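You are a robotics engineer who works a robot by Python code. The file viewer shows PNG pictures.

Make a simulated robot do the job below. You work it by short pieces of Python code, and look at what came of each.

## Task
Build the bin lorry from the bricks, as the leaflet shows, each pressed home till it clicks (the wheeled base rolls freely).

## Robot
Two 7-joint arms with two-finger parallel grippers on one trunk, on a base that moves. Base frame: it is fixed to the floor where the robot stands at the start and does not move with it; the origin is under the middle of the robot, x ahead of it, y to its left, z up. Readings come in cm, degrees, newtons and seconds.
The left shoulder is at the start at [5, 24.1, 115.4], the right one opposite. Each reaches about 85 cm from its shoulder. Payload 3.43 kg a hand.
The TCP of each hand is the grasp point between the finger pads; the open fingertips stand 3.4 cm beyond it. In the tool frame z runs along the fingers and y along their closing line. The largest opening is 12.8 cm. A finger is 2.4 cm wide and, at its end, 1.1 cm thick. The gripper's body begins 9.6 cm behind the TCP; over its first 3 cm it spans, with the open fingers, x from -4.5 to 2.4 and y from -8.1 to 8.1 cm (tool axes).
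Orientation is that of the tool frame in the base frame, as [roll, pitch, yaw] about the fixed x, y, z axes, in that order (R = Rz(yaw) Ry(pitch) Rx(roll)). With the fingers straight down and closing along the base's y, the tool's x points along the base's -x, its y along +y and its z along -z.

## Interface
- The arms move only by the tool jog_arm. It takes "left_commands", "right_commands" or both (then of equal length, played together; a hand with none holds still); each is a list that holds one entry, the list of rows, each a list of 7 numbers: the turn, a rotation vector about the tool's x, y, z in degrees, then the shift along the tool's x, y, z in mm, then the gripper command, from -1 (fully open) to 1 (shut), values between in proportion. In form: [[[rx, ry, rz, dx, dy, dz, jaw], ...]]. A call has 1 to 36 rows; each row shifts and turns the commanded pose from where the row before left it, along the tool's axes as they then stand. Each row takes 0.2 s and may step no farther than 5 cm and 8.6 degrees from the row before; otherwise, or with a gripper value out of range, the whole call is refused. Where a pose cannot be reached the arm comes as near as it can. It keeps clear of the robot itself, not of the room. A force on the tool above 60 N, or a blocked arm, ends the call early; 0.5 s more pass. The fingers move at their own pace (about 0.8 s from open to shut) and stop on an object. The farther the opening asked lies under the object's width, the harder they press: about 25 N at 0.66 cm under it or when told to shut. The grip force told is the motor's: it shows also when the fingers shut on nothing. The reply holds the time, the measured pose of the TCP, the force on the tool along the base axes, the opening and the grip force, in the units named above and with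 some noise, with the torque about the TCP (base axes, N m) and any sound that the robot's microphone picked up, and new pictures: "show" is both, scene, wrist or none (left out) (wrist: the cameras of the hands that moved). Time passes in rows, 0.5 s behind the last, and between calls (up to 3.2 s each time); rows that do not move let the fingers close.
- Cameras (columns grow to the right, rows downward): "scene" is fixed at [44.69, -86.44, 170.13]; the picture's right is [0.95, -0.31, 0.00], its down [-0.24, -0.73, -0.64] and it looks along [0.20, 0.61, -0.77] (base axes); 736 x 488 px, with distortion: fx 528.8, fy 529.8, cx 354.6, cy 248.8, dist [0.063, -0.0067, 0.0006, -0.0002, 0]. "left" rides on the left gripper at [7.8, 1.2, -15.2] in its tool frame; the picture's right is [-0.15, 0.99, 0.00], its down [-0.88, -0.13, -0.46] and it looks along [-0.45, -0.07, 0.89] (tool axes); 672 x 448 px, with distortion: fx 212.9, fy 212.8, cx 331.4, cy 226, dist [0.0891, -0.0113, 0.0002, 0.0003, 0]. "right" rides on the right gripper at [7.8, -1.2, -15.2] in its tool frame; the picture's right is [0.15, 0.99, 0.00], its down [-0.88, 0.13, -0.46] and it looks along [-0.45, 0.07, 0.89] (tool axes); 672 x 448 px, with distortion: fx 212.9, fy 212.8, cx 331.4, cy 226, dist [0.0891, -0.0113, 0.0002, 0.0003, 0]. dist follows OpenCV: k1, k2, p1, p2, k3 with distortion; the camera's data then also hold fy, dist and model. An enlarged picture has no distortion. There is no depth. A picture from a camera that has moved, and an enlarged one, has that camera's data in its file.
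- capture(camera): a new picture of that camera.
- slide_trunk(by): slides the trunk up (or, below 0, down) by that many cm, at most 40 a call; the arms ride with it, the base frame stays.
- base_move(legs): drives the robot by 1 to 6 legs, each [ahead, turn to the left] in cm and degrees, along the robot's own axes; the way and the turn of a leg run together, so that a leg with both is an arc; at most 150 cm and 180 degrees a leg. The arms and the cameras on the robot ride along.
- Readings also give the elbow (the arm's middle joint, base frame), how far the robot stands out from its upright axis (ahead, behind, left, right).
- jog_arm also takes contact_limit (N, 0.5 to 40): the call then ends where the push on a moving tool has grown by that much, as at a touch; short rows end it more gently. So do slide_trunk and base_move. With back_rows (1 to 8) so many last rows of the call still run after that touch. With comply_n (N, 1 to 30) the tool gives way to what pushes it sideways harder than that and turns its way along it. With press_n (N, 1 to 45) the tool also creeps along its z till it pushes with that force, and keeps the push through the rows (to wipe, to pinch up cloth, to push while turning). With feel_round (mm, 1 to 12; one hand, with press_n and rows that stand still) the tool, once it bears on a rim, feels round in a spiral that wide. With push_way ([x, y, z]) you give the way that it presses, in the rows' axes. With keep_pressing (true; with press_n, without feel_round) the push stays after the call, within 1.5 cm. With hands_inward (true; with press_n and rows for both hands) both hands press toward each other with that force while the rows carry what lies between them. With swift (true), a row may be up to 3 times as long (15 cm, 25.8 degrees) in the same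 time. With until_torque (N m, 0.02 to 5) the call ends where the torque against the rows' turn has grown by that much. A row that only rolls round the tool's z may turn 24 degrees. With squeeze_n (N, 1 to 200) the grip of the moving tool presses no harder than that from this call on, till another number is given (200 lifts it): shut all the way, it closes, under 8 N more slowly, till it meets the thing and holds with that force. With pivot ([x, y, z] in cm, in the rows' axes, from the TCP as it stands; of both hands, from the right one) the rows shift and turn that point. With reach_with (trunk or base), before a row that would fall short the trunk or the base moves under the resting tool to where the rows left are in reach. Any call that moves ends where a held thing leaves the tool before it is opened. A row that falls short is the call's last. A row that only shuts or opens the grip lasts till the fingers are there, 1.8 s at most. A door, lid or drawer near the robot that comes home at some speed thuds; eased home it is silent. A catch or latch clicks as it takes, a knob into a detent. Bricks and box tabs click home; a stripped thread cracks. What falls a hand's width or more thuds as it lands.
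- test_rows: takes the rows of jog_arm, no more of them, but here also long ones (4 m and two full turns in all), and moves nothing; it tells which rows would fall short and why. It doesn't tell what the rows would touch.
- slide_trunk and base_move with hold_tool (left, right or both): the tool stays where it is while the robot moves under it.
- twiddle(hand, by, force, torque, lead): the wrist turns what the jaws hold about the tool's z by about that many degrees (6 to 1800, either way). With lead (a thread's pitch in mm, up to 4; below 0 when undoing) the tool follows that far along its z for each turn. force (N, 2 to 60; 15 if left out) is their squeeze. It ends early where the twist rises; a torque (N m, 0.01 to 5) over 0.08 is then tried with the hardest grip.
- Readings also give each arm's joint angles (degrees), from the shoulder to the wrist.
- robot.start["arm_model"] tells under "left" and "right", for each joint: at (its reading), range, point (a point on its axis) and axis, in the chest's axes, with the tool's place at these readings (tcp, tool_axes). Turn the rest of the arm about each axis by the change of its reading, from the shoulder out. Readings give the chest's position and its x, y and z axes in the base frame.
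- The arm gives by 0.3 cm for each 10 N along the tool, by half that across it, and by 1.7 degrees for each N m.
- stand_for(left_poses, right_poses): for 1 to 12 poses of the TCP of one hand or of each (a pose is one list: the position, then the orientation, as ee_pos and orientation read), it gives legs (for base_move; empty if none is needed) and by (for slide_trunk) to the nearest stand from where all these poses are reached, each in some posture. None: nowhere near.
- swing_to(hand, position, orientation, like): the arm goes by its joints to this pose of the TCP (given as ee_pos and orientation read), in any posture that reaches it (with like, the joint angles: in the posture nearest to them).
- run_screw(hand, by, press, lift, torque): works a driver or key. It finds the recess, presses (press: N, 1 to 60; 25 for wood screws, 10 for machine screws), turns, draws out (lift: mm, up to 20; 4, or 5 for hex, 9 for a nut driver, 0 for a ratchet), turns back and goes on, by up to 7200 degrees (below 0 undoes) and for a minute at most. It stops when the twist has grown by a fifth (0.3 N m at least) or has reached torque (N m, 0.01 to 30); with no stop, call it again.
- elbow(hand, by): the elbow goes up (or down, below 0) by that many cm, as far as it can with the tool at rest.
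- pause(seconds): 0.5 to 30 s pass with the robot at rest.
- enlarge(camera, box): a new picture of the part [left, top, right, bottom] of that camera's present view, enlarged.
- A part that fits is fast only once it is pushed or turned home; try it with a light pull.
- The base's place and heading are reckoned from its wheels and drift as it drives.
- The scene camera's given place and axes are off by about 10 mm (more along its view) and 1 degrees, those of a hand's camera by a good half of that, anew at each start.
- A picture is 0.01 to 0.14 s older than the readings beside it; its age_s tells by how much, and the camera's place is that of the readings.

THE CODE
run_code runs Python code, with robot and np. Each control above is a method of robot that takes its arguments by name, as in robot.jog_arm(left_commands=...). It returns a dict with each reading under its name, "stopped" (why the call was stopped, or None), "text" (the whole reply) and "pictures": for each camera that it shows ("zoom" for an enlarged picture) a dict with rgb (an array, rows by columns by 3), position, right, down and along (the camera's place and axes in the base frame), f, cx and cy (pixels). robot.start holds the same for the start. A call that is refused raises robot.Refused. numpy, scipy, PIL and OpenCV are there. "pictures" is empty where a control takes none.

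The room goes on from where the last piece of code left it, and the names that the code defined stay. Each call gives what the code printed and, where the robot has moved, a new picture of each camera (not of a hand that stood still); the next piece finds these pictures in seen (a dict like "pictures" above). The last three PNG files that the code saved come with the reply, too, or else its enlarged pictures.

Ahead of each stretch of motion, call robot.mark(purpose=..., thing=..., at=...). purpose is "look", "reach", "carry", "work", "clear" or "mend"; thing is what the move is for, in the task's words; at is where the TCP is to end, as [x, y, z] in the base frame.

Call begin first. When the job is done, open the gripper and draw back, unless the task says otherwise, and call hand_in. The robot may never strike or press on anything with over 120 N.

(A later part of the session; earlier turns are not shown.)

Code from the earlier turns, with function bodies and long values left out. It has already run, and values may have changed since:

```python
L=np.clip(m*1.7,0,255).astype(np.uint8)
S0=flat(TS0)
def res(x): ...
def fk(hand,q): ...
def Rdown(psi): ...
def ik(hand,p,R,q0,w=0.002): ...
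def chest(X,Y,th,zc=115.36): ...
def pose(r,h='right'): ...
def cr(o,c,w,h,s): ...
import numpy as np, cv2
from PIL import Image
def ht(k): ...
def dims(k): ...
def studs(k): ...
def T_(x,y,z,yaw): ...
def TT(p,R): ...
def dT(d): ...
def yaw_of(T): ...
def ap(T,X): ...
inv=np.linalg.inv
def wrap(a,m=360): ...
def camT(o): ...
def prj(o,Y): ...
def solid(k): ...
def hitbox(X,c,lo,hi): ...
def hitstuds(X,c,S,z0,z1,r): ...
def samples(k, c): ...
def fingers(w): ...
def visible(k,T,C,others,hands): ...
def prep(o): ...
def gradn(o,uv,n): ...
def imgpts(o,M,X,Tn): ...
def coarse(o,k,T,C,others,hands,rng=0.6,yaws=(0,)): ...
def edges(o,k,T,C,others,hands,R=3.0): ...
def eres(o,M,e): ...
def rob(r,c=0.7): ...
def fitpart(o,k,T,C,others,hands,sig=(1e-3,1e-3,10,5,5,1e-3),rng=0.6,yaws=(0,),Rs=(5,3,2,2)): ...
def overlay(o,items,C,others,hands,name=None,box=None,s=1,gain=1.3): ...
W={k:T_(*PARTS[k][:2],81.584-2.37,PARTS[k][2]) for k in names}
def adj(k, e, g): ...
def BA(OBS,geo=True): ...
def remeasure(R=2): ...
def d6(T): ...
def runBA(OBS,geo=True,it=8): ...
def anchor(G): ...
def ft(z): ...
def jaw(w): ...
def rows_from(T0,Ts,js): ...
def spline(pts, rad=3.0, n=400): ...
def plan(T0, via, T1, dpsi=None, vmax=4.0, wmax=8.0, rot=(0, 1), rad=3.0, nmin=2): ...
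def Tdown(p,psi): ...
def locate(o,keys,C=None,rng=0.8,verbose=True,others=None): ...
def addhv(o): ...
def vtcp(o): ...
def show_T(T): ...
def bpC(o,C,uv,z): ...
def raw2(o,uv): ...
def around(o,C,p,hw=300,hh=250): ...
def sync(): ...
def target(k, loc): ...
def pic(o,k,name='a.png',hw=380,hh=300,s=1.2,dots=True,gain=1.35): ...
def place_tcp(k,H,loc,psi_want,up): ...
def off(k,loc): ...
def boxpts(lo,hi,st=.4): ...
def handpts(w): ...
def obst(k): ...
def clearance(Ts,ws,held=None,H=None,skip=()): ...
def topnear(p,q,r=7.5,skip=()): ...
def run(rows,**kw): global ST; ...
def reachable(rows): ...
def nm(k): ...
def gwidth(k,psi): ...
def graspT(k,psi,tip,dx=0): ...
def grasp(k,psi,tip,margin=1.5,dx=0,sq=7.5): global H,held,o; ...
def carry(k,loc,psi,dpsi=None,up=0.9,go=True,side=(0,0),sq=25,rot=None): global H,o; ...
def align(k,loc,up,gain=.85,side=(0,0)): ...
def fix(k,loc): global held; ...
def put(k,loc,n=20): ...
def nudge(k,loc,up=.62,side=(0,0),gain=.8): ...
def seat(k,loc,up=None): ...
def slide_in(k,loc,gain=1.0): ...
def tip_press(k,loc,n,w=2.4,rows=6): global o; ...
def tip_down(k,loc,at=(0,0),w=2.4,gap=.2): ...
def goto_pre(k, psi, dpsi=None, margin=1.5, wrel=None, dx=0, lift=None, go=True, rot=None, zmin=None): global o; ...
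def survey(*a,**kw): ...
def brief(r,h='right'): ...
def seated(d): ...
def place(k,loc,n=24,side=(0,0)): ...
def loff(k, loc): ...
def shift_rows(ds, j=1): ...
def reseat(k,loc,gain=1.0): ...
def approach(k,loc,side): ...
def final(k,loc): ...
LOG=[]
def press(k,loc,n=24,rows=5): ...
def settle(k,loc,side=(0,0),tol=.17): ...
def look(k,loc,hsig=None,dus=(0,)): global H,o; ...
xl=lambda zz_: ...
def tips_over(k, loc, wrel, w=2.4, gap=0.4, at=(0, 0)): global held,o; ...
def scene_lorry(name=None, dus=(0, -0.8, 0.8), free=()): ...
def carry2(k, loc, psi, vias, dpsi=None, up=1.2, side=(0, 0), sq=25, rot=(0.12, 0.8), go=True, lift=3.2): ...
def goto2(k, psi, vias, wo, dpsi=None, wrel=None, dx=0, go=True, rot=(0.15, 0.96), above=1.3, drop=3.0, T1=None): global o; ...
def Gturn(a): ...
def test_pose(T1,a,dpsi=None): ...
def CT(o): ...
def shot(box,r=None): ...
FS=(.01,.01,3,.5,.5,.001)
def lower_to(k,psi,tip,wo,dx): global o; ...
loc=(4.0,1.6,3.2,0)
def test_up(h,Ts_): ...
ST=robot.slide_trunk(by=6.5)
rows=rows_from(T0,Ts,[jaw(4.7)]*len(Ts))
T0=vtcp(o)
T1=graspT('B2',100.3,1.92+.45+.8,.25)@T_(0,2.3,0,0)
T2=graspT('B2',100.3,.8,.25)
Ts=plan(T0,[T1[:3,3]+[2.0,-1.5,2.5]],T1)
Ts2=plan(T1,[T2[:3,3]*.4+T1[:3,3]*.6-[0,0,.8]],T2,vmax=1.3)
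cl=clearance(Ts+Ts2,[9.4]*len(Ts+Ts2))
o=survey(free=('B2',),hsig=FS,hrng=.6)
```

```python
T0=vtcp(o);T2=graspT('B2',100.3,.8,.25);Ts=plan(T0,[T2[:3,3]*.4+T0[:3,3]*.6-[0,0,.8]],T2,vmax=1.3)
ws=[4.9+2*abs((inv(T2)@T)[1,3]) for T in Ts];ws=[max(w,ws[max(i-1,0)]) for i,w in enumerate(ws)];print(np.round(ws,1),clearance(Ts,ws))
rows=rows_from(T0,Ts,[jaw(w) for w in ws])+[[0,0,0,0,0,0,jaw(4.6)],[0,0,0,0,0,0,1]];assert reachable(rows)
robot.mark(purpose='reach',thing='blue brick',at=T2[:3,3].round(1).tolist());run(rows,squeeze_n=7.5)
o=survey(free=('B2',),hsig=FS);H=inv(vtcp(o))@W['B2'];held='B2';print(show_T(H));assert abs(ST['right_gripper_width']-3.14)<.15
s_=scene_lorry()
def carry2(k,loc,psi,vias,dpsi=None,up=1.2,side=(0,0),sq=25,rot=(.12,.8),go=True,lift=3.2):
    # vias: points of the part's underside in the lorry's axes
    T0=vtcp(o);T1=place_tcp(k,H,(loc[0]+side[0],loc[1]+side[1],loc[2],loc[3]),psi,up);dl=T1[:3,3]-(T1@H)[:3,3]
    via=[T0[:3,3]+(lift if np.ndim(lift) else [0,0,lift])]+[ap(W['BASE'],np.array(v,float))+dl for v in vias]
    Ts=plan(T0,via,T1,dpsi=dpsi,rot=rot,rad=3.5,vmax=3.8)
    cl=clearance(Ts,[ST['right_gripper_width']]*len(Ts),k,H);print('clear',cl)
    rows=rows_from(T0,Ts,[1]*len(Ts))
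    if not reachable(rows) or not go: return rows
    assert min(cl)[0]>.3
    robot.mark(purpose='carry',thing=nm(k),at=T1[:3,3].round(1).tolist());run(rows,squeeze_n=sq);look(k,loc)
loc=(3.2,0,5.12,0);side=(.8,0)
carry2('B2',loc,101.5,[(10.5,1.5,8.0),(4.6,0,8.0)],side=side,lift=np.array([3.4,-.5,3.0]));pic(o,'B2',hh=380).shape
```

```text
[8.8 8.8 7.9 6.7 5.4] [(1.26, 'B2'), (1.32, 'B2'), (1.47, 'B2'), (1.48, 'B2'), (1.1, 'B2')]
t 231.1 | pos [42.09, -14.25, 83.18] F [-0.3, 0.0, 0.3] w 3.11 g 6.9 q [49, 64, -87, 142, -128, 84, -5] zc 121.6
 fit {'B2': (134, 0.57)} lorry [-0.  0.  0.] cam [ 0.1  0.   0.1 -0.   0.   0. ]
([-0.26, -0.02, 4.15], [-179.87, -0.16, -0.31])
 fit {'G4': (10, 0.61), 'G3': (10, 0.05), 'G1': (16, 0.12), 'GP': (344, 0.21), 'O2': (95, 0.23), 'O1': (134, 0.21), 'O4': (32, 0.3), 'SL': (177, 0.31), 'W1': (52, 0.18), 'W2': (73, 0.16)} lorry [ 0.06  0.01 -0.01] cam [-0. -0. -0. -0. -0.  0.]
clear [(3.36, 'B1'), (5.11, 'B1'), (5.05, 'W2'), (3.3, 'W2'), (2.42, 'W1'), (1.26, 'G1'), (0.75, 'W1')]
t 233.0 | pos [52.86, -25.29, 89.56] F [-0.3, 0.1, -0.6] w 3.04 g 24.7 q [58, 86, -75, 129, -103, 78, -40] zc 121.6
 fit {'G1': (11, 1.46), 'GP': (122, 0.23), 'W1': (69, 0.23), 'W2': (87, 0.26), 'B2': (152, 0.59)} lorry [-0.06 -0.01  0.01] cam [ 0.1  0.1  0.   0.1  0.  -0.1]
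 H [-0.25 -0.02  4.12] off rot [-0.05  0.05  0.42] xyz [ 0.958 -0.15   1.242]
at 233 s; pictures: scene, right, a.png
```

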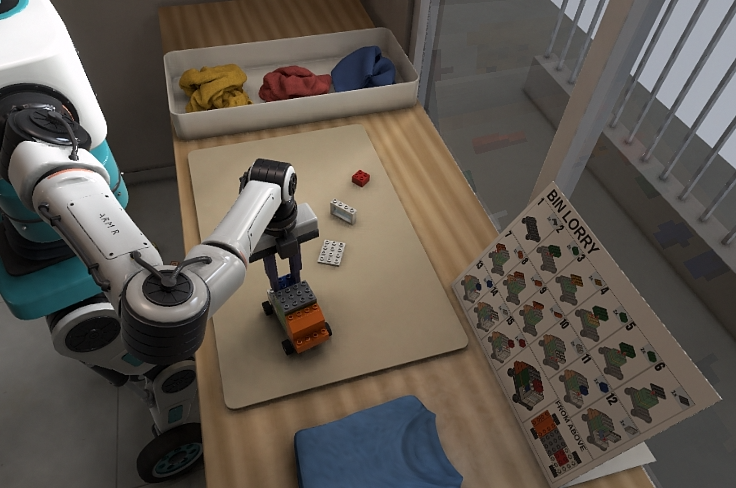

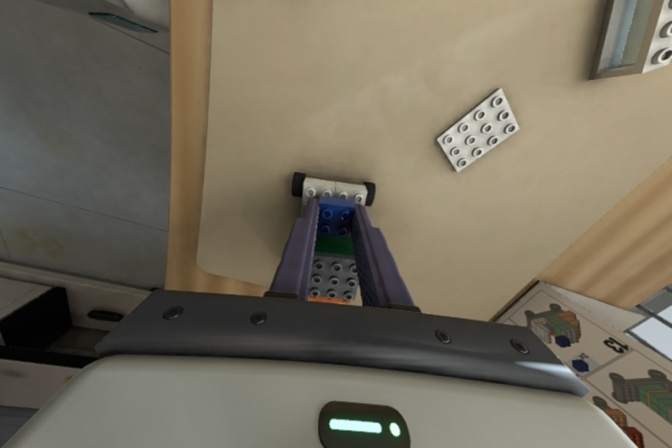

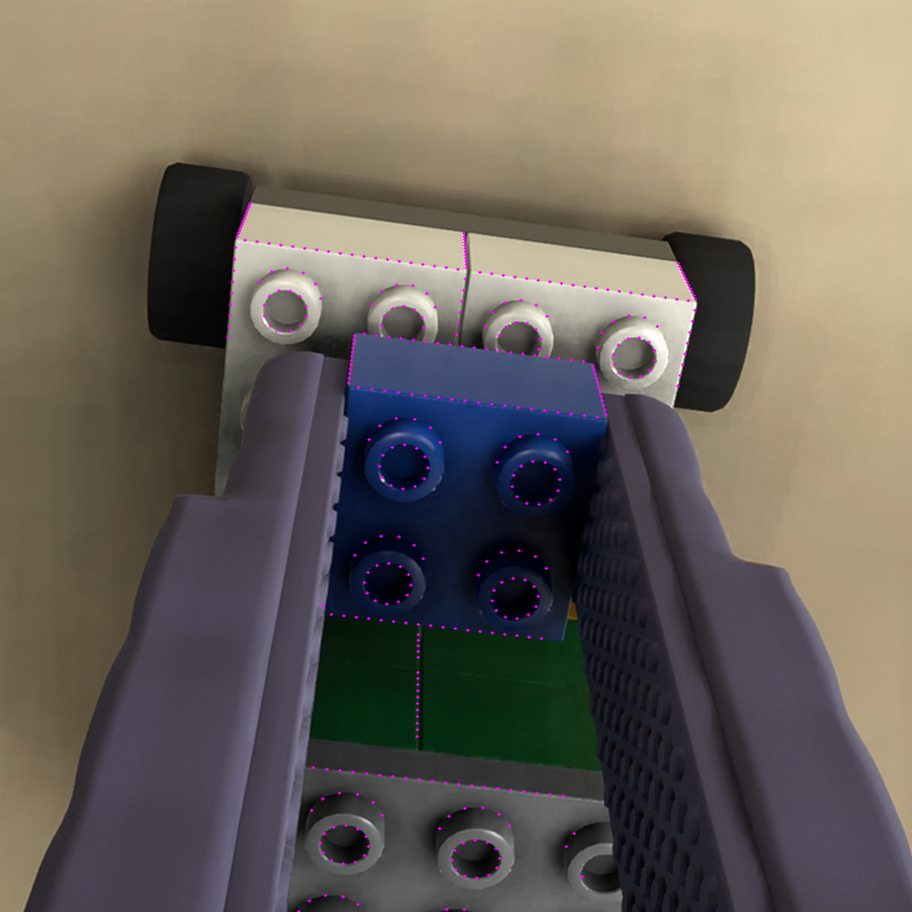

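```python
place('B2',loc,18,(.7,0));print(LOG[-3:]);pic(o,'B2',hh=380).shape
```

```text
t 233.7 | pos [52.78, -26.16, 89.03] F [0.3, 0.3, -0.2] w 3.04 g 25.1 q [57, 87, -76, 129, -103, 76, -42] zc 121.6
 fit {'G1': (11, 0.47), 'GP': (100, 0.29), 'W1': (78, 0.33), 'W2': (99, 0.36), 'B2': (152, 0.38)} lorry [-0.02  0.    0.  ] cam [-0.   0.1  0.   0.2  0.1 -0.1]
 H [-0.25 -0.03  4.11] off rot [ 0.07  0.09 -0.2 ] xyz [0.161 0.048 0.634]
t 234.9 | pos [52.91, -26.29, 88.74] F [-0.4, 0.1, 1.2] w 3.04 g 24.9 q [57, 87, -76, 128, -104, 76, -42] zc 121.6
  >> stopped in row 4 (right hand): the force on the tool changed by as much as was asked; the commanded pose now lies on the row's line, as far along as t
 fit {'G1': (10, 0.28), 'GP': (127, 0.28), 'W1': (80, 0.28), 'W2': (99, 0.39), 'B2': (145, 0.33)} lorry [ 0.   -0.08  0.  ] cam [ 0.   0.   0.   0.1 -0.   0.1]
 H [-0.25 -0.02  4.11] off rot [ 0.04  0.26 -0.22] xyz [ 0.094 -0.041  0.436]
t 237.0 | pos [52.99, -26.29, 88.74] F [0.9, 0.7, -0.1] w 3.04 g 24.2 q [56, 87, -76, 128, -104, 76, -42] zc 121.6
  >> stopped in row 8 (right hand): the force on the tool changed by as much as was asked; the commanded pose now lies on the row's line, as far along as t
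 fit {'GP': (107, 0.3), 'W1': (76, 0.39), 'W2': (98, 0.35), 'B2': (117, 0.27)} lorry [ 0.14 -0.02 -0.  ] cam [-0.   0.1  0.1  0.1  0.  -0.1]
 H [-0.26 -0.02  4.12] off rot [ 0.11  0.28 -0.36] xyz [-0.013  0.013  0.331]
t 238.1 | pos [52.91, -26.26, 88.36] F [-2.8, -0.6, 17.4] w 3.04 g 24.5 q [56, 87, -76, 128, -104, 75, -42] zc 121.5
  >> heard: click
 fit {'GP': (101, 0.35), 'W1': (77, 0.37), 'W2': (99, 0.41), 'B2': (128, 0.3)} lorry [0.   0.03 0.  ] cam [ 0.  -0.   0.   0.1 -0.  -0.1]
 H [-0.25 -0.03  4.1 ] off rot [-0.    0.3  -0.23] xyz [-0.007  0.012  0.011]
B2 is home
[('W2', 'seat', array([-0.057,  0.015, -0.083]), array([-0.073,  0.034, -0.204])), ('B2', 'n', array([ 0.181, -0.046,  0.662]), array([0.161, 0.048, 0.634])), ('B2', 'seat', array([-0.113, -0.033, -0.134]), array([-0.067, -0.089, -0.199]))]
at 238 s; pictures: scene, right, a.png
```

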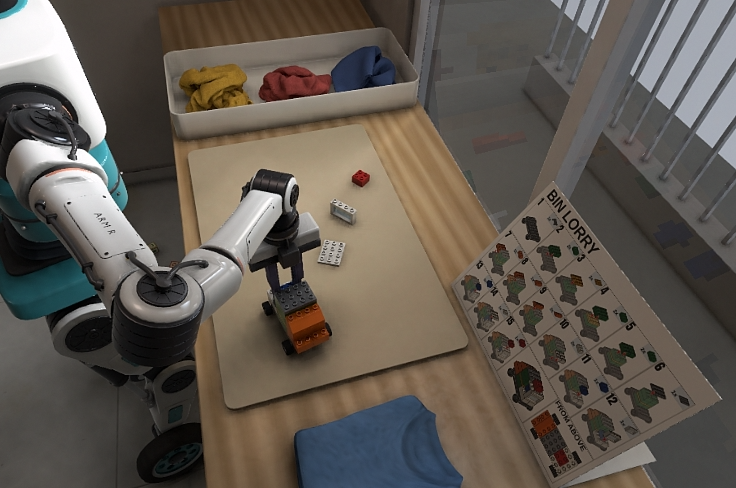

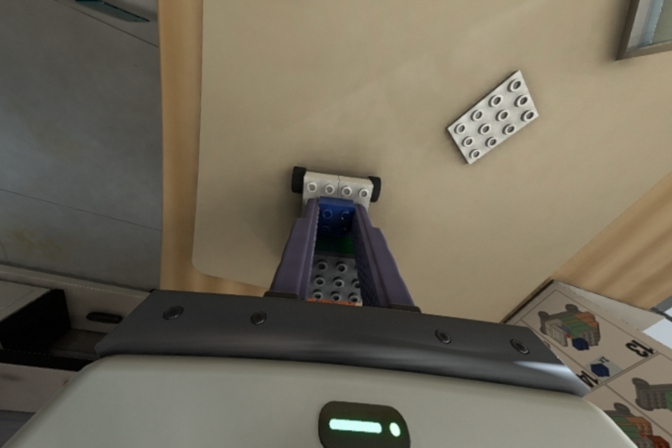

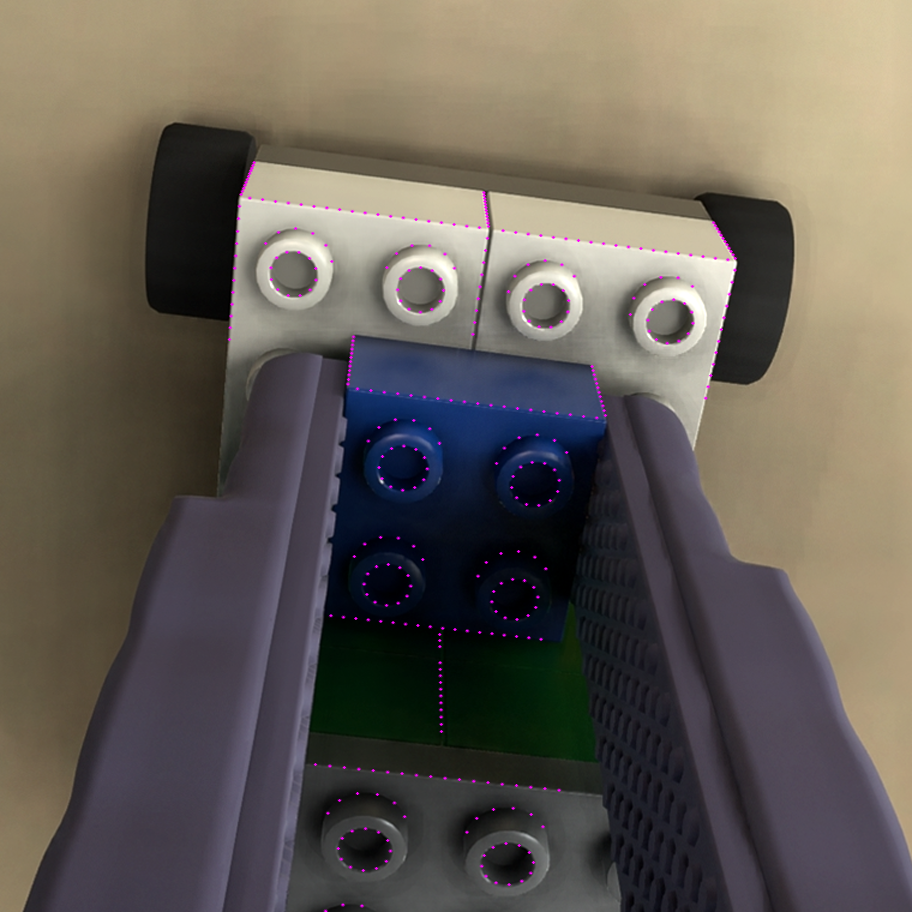

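```python
goto2('WN',36.5,[(4.2,0,10),(14,-7,9)],7.9,wrel=4.4,rot=(.18,.95),drop=2)
A=overlay(o,{},o['C'],W,o['hands'],box=around(o,o['C'],W['WN'][:3,3]+[0,0,2],330,200),s=1.3,gain=1.1)
u,v=prj(dict(f=529.3,cx=354.6,cy=248.8),ap(inv(S0['C']),W['WN'][:3,3]+[0,0,2]))
B=cr(S0,(1042,580),215,173,4);C=cv2.resize(L[600:700,1950:2050],(520,520),interpolation=cv2.INTER_CUBIC)
hh=max(A.shape[0],B.shape[0]);pad=lambda a:np.pad(a,((0,hh-a.shape[0]),(0,0),(0,0)))
Image.fromarray(np.hstack([pad(A),pad(B)])).save('a.png')
```

```text
clear [(0.82, 'B2'), (2.31, 'B2'), (3.76, 'B2'), (5.63, 'W1'), (7.97, 'WP'), (7.7, 'WP'), (7.45, 'WP'), (6.33, 'WN'), (4.62, 'WN'), (3.6, 'WN'), (2.63, 'WN'), (1.69, 'WN')]
t 241.5 | pos [70.49, -5.16, 87.93] F [-0.3, 0.7, -0.2] w 7.87 g 0.1 q [67, 33, -72, 79, -110, 92, 21] zc 121.66
 fit {'WN': (253, 0.27)} lorry [0. 0. 0.] cam [-0.1 -0.1  0.1 -0.1 -0.2 -0.1]
part ([70.74, -5.19, 79.12], [-0.0, -0.0, 126.5])
at 242 s; pictures: scene, right, a.png
```

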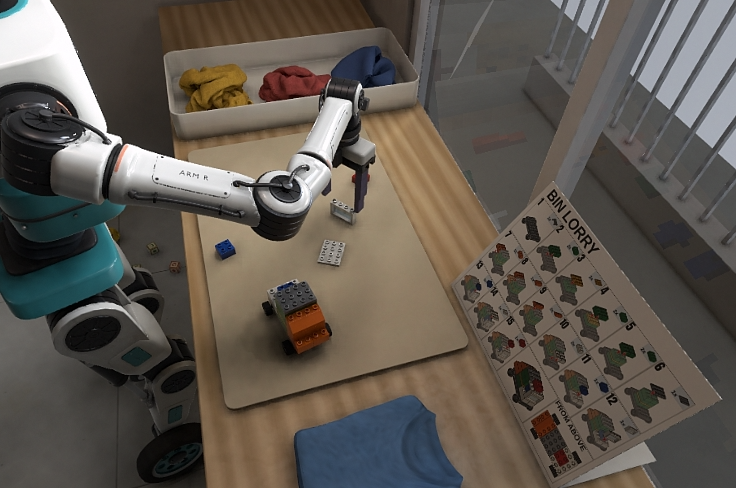

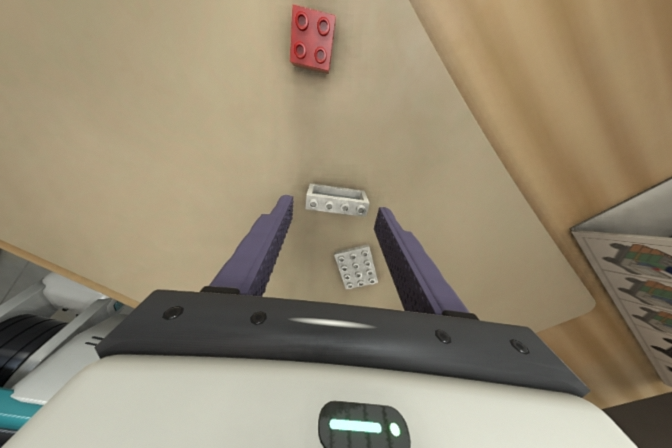

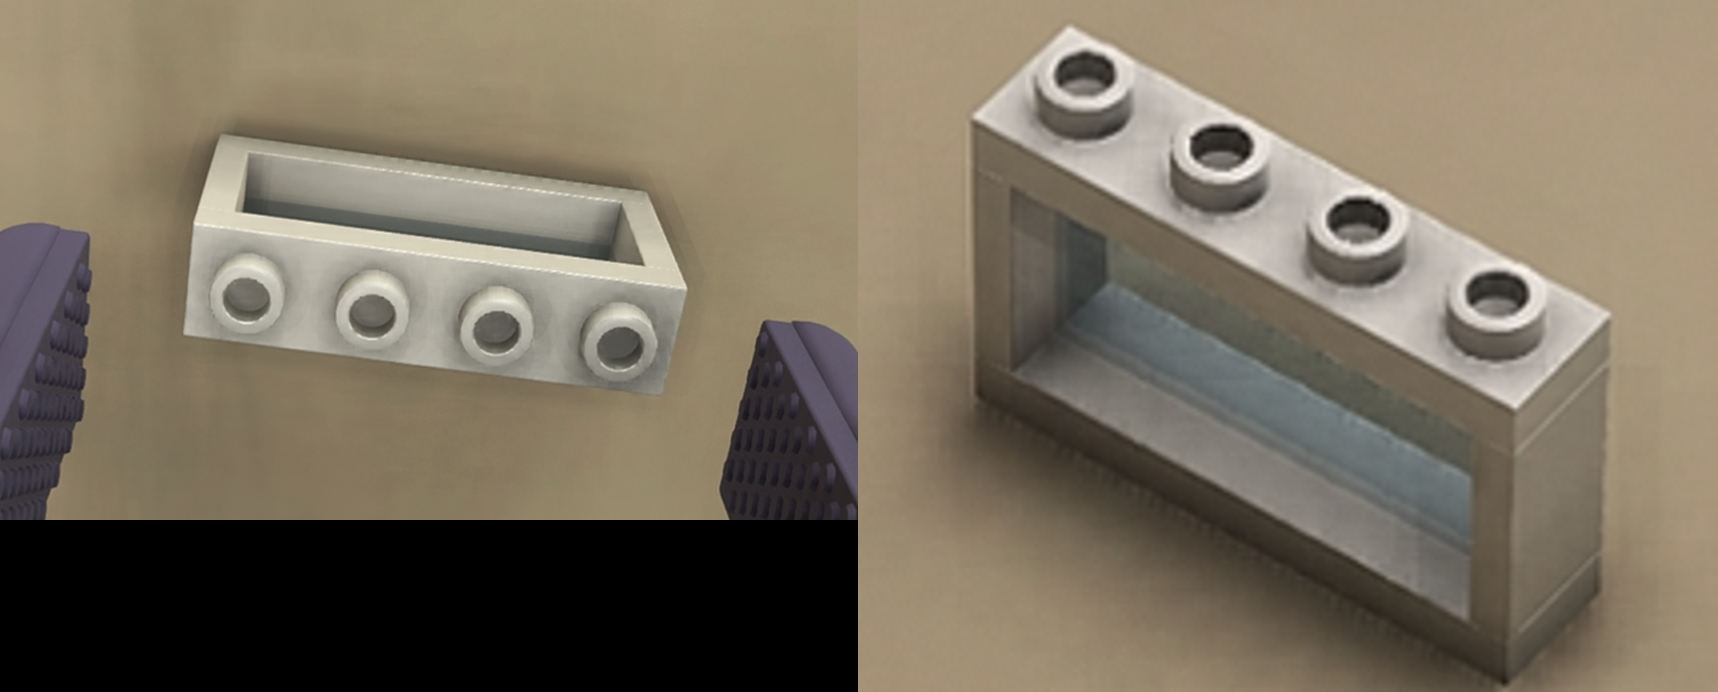

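```python
s_=scene_lorry()
grasp('WN',36.5,1.1)
loc=(5.6,0,5.12,90);side=(.8,0)
carry2('WN',loc,101.5,[(15,-6,8.0),(7.2,0,8.2)],side=side,rot=(.08,.85),lift=4.5);pic(o,'WN',hh=380).shape
```

```text
fit {'G4': (10, 0.6), 'G3': (10, 0.05), 'G1': (16, 0.17), 'GP': (344, 0.2), 'O2': (95, 0.22), 'O1': (133, 0.21), 'O4': (32, 0.32), 'SL': (178, 0.34), 'W1': (35, 0.21), 'W2': (78, 0.18), 'B2': (56, 0.31)} lorry [ 0.02  0.01 -0.01] cam [-0.  -0.  -0.  -0.  -0.1  0. ]
clear [(1.08, 'WN'), (0.76, 'WN'), (0.63, 'WN'), (0.63, 'WN'), (0.63, 'WN'), (0.63, 'WN')]
t 244.7 | pos [70.64, -5.28, 83.52] F [-0.6, -0.5, 0.0] w 6.32 g 5.9 q [63, 32, -73, 76, -112, 86, 19] zc 121.66
 fit {'WN': (216, 0.3)} lorry [-0.  0.  0.] cam [ 0.1 -0.1  0.  -0.1 -0.  -0.2]
H ([0.1, 0.01, 4.44], [-179.8, -0.33, -90.16]) tip 1.04
clear [(5.54, 'WP'), (6.23, 'WP'), (5.46, 'WP'), (5.04, 'WP'), (5.42, 'WP'), (6.03, 'WP'), (6.73, 'WP'), (7.25, 'W1'), (5.18, 'W1'), (3.38, 'W2'), (1.29, 'B2'), (0.75, 'W1')]
t 247.6 | pos [52.84, -23.53, 89.97] F [0.7, -0.1, 0.3] w 6.29 g 23.9 q [57, 82, -73, 130, -104, 81, -37] zc 121.66
 fit {'G3': (14, 0.93), 'G6': (11, 0.32), 'G1': (22, 1.05), 'G2': (11, 0.51), 'GP': (193, 0.27), 'W1': (33, 0.34), 'W2': (42, 0.46), 'B2': (79, 0.5), 'WN': (182, 0.45)} lorry [-0.07 -0.05  0.01] cam [ 0.1  0.1  0.   0.  -0.  -0. ]
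 H [0.1  0.01 4.42] off rot [0.51 0.03 0.35] xyz [-0.243 -0.606  1.282]
at 248 s; pictures: scene, right, a.png
```

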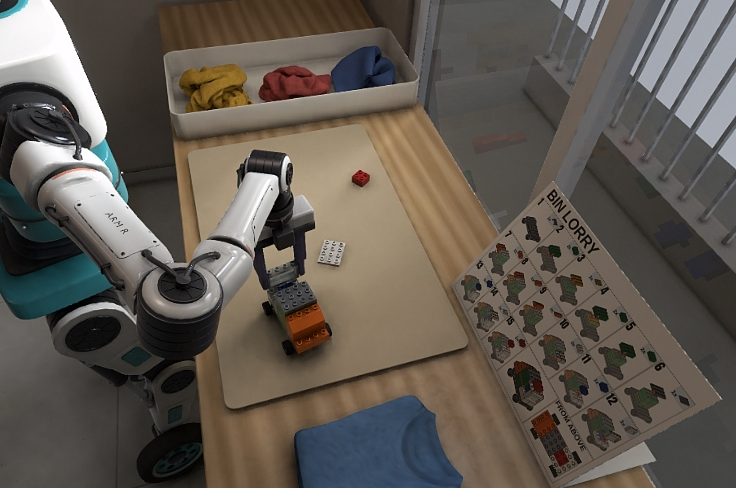

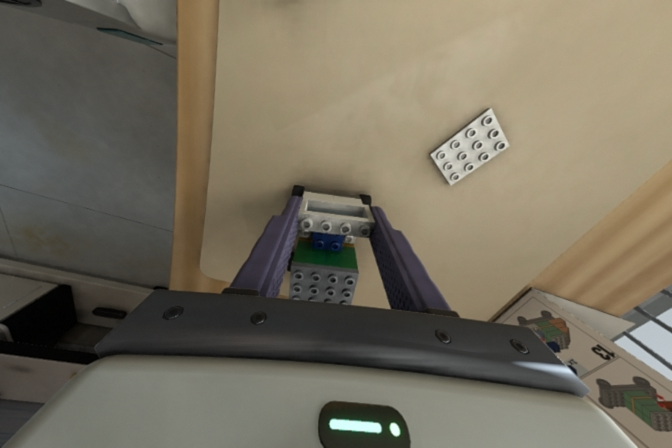

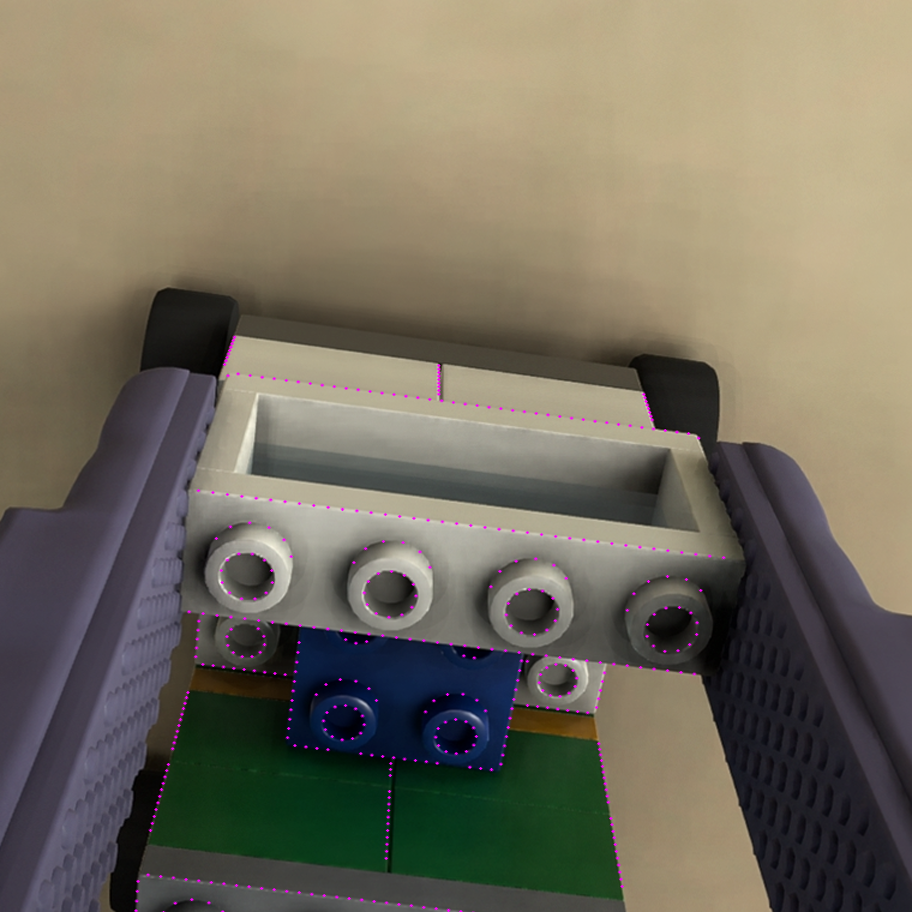

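```python
place('WN',loc,16,(.6,0));print(LOG[-3:]);pic(o,'WN',hh=380).shape
```

```text
t 248.4 | pos [52.56, -24.09, 89.26] F [0.1, -0.3, -0.3] w 6.29 g 23.9 q [56, 84, -74, 130, -104, 79, -39] zc 121.66
 fit {'G3': (14, 1.27), 'G6': (11, 0.16), 'G1': (22, 0.59), 'G2': (11, 0.37), 'GP': (139, 0.24), 'W1': (34, 0.4), 'W2': (59, 0.56), 'B2': (74, 0.53), 'WN': (214, 0.54)} lorry [-0.05  0.01  0.01] cam [ 0.   0.1  0.1  0.2  0.2 -0. ]
 H [0.11 0.   4.41] off rot [-0.21 -0.13  0.31] xyz [-0.044 -0.173  0.687]
t 248.9 | pos [52.49, -24.29, 88.97] F [-0.2, -0.2, 0.0] w 6.29 g 23.7 q [56, 84, -74, 130, -104, 79, -39] zc 121.66
 fit {'G3': (14, 0.77), 'G6': (11, 0.12), 'G1': (22, 1.47), 'G2': (11, 0.24), 'GP': (157, 0.24), 'W1': (51, 0.36), 'W2': (65, 0.6), 'B2': (74, 0.44), 'WN': (184, 0.39)} lorry [ 0.09 -0.04 -0.02] cam [ 0.1 -0.   0.   0.1  0.  -0.1]
 H [ 0.12 -0.01  4.38] off rot [-0.11 -0.25  0.25] xyz [ 0.016 -0.124  0.627]
t 250.3 | pos [52.55, -24.25, 88.85] F [0.5, 0.2, 1.4] w 6.29 g 23.9 q [55, 84, -74, 129, -104, 79, -39] zc 121.66
  >> stopped in row 4 (right hand): the force on the tool changed by as much as was asked; the commanded pose now lies on the row's line, as far along as t
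 fit {'G3': (14, 0.74), 'G6': (11, 0.09), 'G1': (22, 0.98), 'G2': (11, 0.17), 'GP': (156, 0.25), 'W1': (53, 0.42), 'W2': (65, 0.77), 'B2': (71, 0.44), 'WN': (215, 0.49)} lorry [-0.15  0.04 -0.01] cam [ 0.1  0.   0.   0.1  0.  -0.1]
 H [ 0.12 -0.    4.38] off rot [-0.07 -0.29  0.23] xyz [ 0.006 -0.028  0.415]
t 251.9 | pos [52.67, -24.28, 88.9] F [-1.3, 0.3, 0.1] w 6.29 g 23.8 q [55, 84, -74, 129, -104, 78, -39] zc 121.66
  >> stopped in row 6 (right hand): the force on the tool changed by as much as was asked; the commanded pose now lies on the row's line, as far along as t
 fit {'G3': (14, 0.73), 'G6': (11, 0.11), 'G1': (22, 1.26), 'G2': (11, 0.22), 'GP': (152, 0.22), 'W1': (53, 0.43), 'W2': (65, 0.78), 'B2': (72, 0.42), 'WN': (187, 0.31)} lorry [-0.04 -0.07 -0.05] cam [ 0.  -0.   0.   0.1  0.1 -0.1]
 H [ 0.12 -0.02  4.36] off rot [-0.06 -0.32  0.28] xyz [ 0.018 -0.032  0.436]
not seated
[('WN', 'n', array([ 0.077, -0.084,  0.663]), array([ 0.173, -0.044,  0.687])), ('WN', array([-0.138,  0.035, -0.1  ]), array([-0.048,  0.06 , -0.061])), ('WN', 'seat', array([-0.087, -0.011, -0.127]), array([-0.096, -0.01 , -0.212]))]
at 252 s; pictures: scene, right, a.png
```

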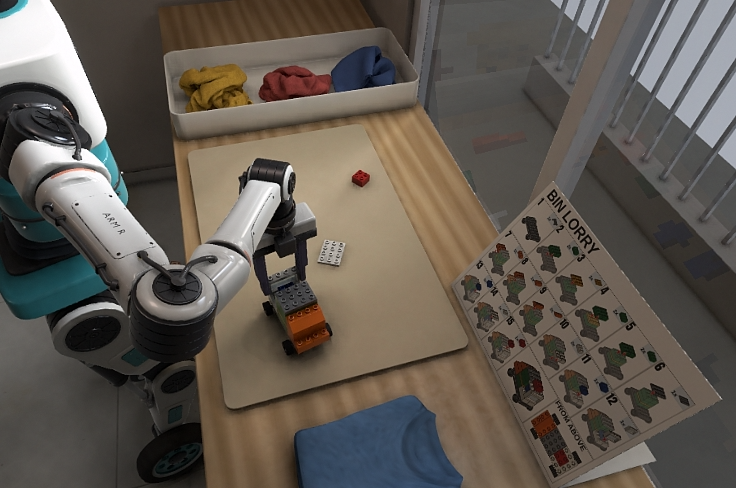

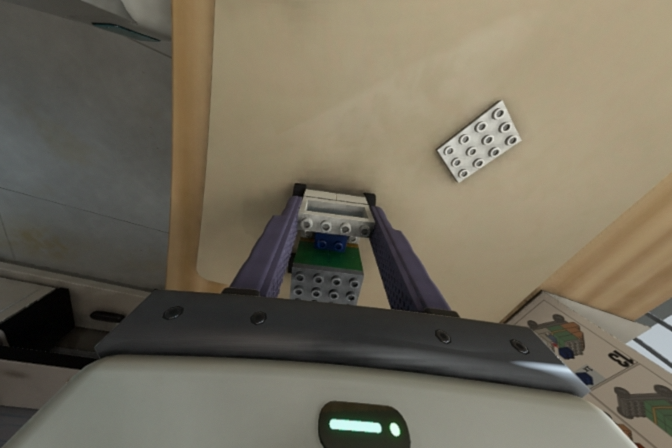

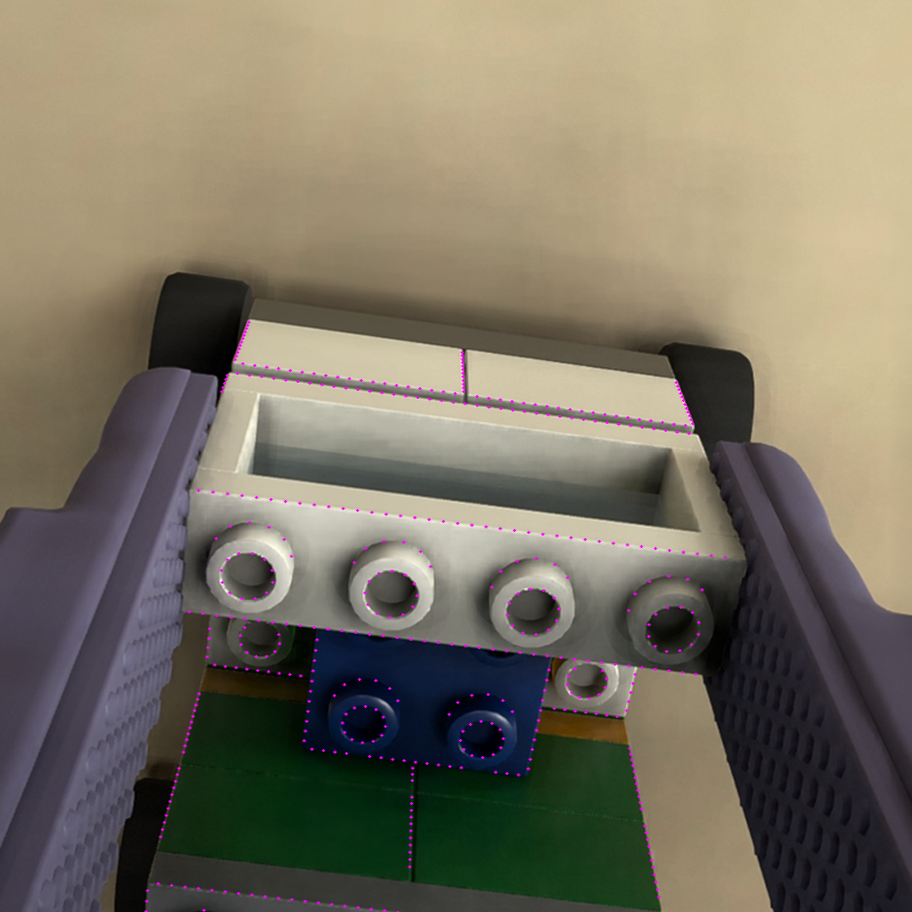

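```python
H[2,3]=4.43
press('WN',loc,16,rows=6);pic(o,'WN',hh=380).shape
```

```text
t 253.2 | pos [52.62, -24.39, 88.66] F [-3.4, 0.3, 16.6] w 6.29 g 23.9 q [55, 83, -74, 129, -105, 78, -39] zc 121.64
  >> heard: click
 fit {'G3': (14, 1.18), 'G6': (11, 0.31), 'G1': (22, 0.66), 'G2': (11, 0.45), 'GP': (146, 0.25), 'W1': (36, 0.34), 'W2': (50, 0.43), 'B2': (81, 0.49), 'WN': (143, 0.47)} lorry [ 0.13  0.05 -0.03] cam [0.1 0.1 0.1 0.  0.  0. ]
 H [ 0.09 -0.01  4.38] off rot [ 0.22 -0.02  0.25] xyz [0.007 0.02  0.046]
WN is home
at 253 s; pictures: scene, right, a.png
```

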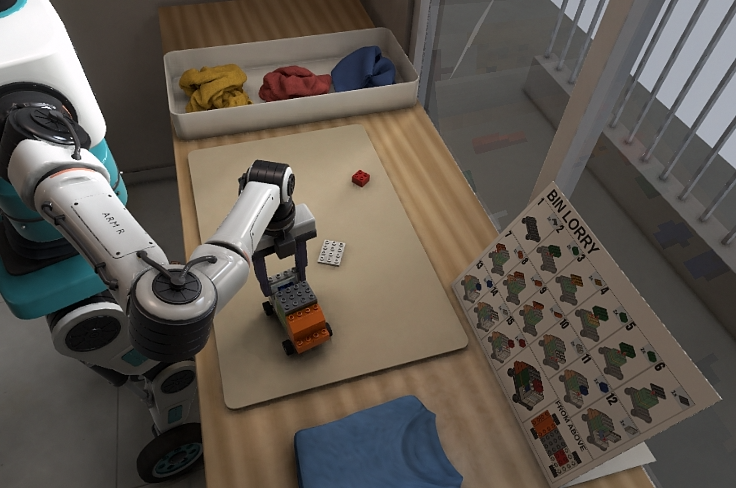

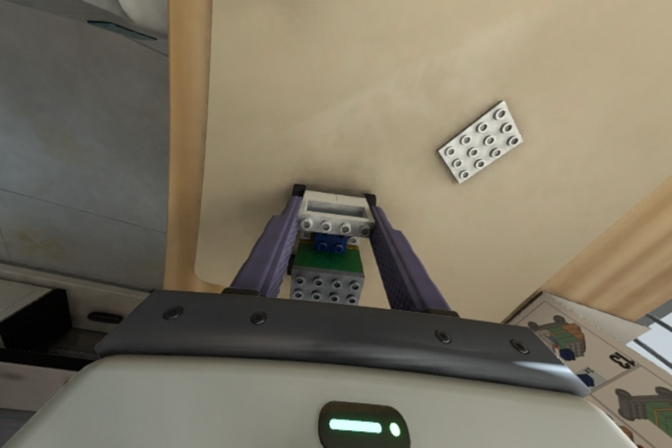

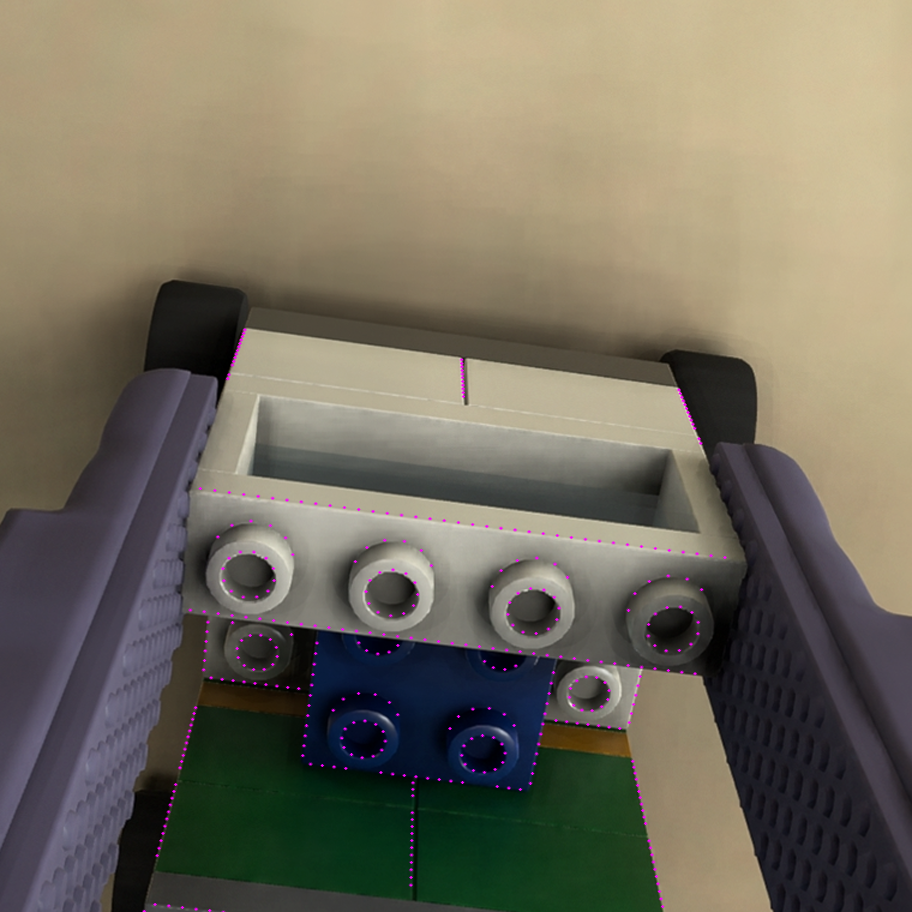

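```python
goto2('B1',108.4,[(5.8,0,11.8),(13,1,9.5)],4.7,wrel=7.9,rot=(.3,.95),drop=1.8,above=1.1)
s_=scene_lorry()
grasp('B1',108.4,.75)
loc=(3.2,0,7.04,0);side=(.55,0)
HZ=H[2,3]
carry2('B1',loc,101.5,[(13,1.5,11.3),(4.3,0,12.0)],side=side,up=3.0,lift=np.array([1.0,-.6,4.5]));pic(o,'B1',hh=380).shape
```

```text
clear [(0.74, 'WN'), (1.88, 'WN'), (3.65, 'WN'), (7.1, 'WN'), (6.18, 'B1'), (3.88, 'B1'), (2.46, 'B1'), (1.54, 'B1')]
t 255.8 | pos [43.29, -7.52, 86.05] F [-0.5, -0.2, -0.2] w 4.71 g 0.1 q [52, 48, -82, 137, -122, 95, -7] zc 121.84
 fit {'B1': (185, 0.37)} lorry [ 0. -0.  0.] cam [0.  0.2 0.1 0.1 0.  0. ]
part ([43.27, -7.76, 79.12], [-0.0, 0.0, 18.58])
 fit {'G4': (10, 0.48), 'G3': (10, 0.06), 'G1': (16, 0.17), 'GP': (344, 0.21), 'O2': (95, 0.24), 'O1': (132, 0.2), 'O4': (32, 0.29), 'SL': (176, 0.35), 'W2': (19, 0.23), 'B2': (53, 0.25), 'WN': (115, 0.24)} lorry [ 0.1  -0.01  0.01] cam [-0.   0.  -0.1 -0.  -0.  -0. ]
clear [(1.11, 'B1'), (0.69, 'B1'), (0.69, 'B1')]
t 258.3 | pos [43.24, -7.7, 83.11] F [-0.2, 0.5, 0.9] w 3.12 g 5.6 q [49, 48, -84, 134, -126, 91, -9] zc 121.83
 fit {'B1': (149, 0.52)} lorry [0. 0. 0.] cam [ 0.1  0.1  0.  -0.   0.  -0.1]
H ([0.02, -0.01, 4.05], [179.94, 0.51, 89.38]) tip 0.65
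clear [(14.0, 'WN'), (13.83, 'WN'), (11.18, 'WN'), (8.36, 'WN'), (5.69, 'WN'), (3.26, 'WN'), (2.36, 'WN'), (1.21, 'GP'), (0.55, 'GP')]
t 260.5 | pos [53.02, -25.97, 93.18] F [0.6, -0.2, -0.2] w 3.07 g 23.9 q [56, 88, -67, 130, -98, 83, -42] zc 121.83
 fit {'GP': (140, 0.41), 'SL': (41, 0.29), 'W1': (12, 0.11), 'W2': (21, 0.16), 'WN': (191, 0.25), 'B1': (161, 0.41)} lorry [ 0.01  0.01 -0.01] cam [-0.2  0.  -0.   0.2 -0.1 -0.1]
 H [ 0.01 -0.01  4.05] off rot [-0.55 -0.22  0.31] xyz [0.075 0.625 2.979]
at 260 s; pictures: scene, right, a.png
```

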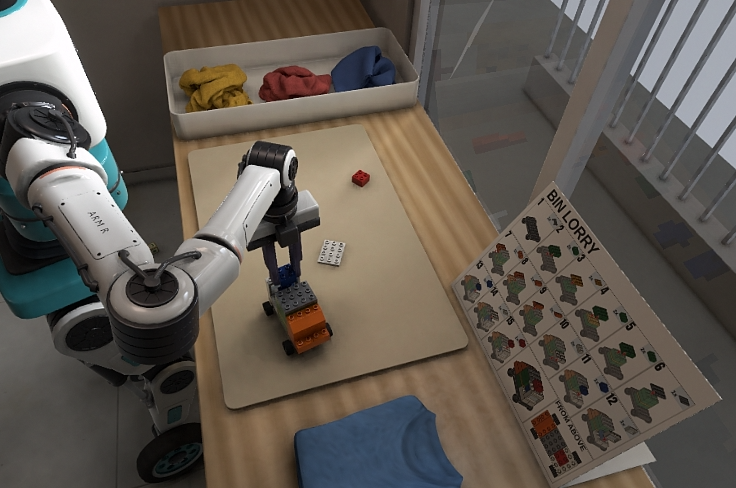

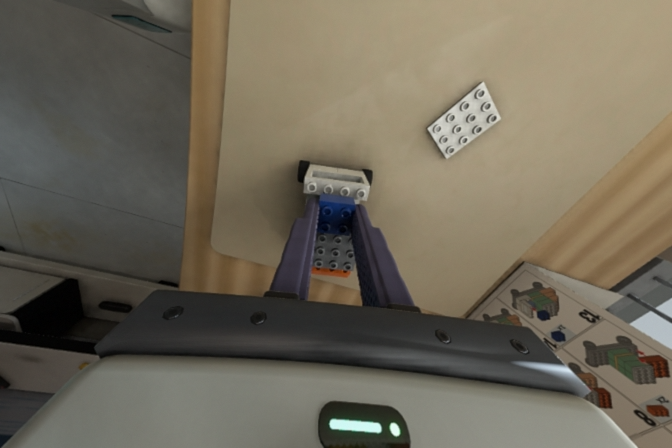

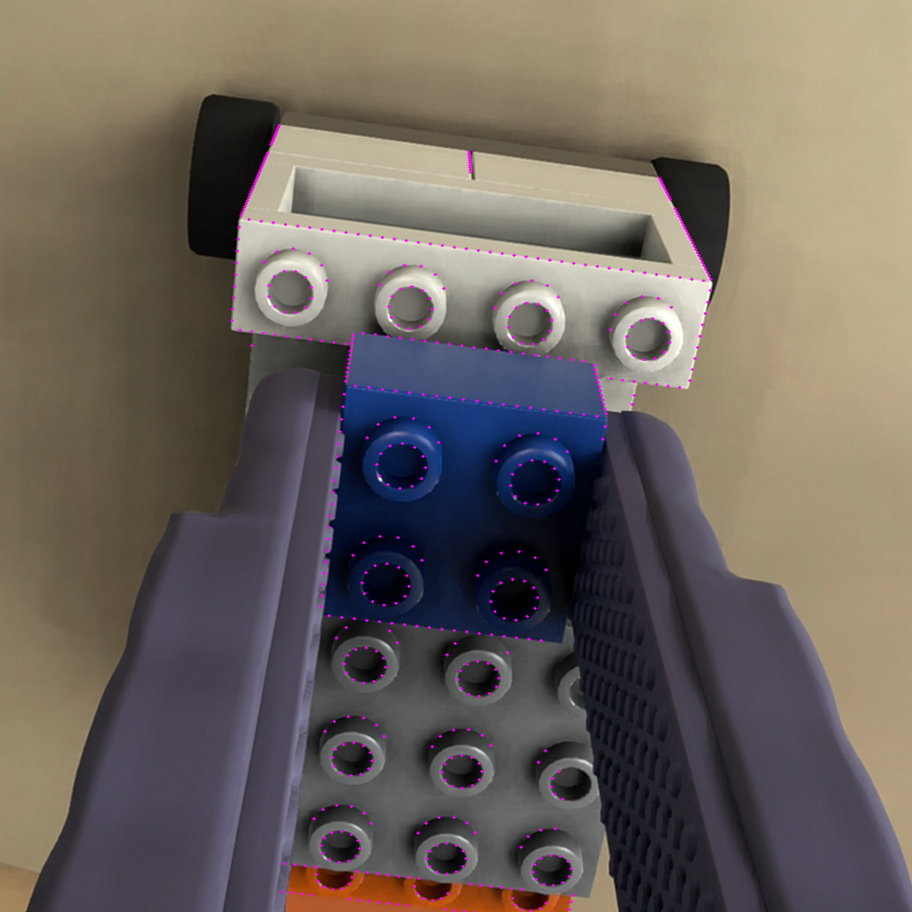

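```python
k='B1';T0=vtcp(o);Tt=target(k,loc);d=d6(inv(Tt)@W[k]);Tm=Tt@dT(np.r_[d[:3]*.4,0,0,0])
Ta=Tm.copy();Ta[:3,3]=ap(W['BASE'],np.array(loc[:3])+[.12,0,2.7]);Tb=Tm.copy();Tb[:3,3]=ap(W['BASE'],np.array(loc[:3])+[.03,0,2.2])
robot.mark(purpose='carry',thing='blue brick',at=(Tt@inv(H))[:3,3].round(1).tolist())
run(rows_from(T0,[Ta@inv(H),Tb@inv(H)],[1,1]));look(k,loc);print(loff(k,loc).round(3));pic(o,k,hh=380).shape
```

```text
t 261.2 | pos [53.01, -26.65, 92.33] F [-1.1, 0.7, 0.5] w 3.07 g 24.2 q [55, 89, -68, 129, -98, 81, -44] zc 121.83
 fit {'GP': (133, 0.52), 'SL': (42, 0.26), 'W1': (15, 0.05), 'W2': (26, 0.26), 'WN': (212, 0.3), 'B1': (152, 0.4)} lorry [ 0.08 -0.01 -0.02] cam [-0.1 -0.   0.1  0.1 -0.1 -0. ]
 H [ 0.02 -0.02  4.04] off rot [0.02 0.13 0.22] xyz [-0.005  0.005  2.168]
[0.005 0.005 2.168]
at 261 s; pictures: scene, right, a.png
```

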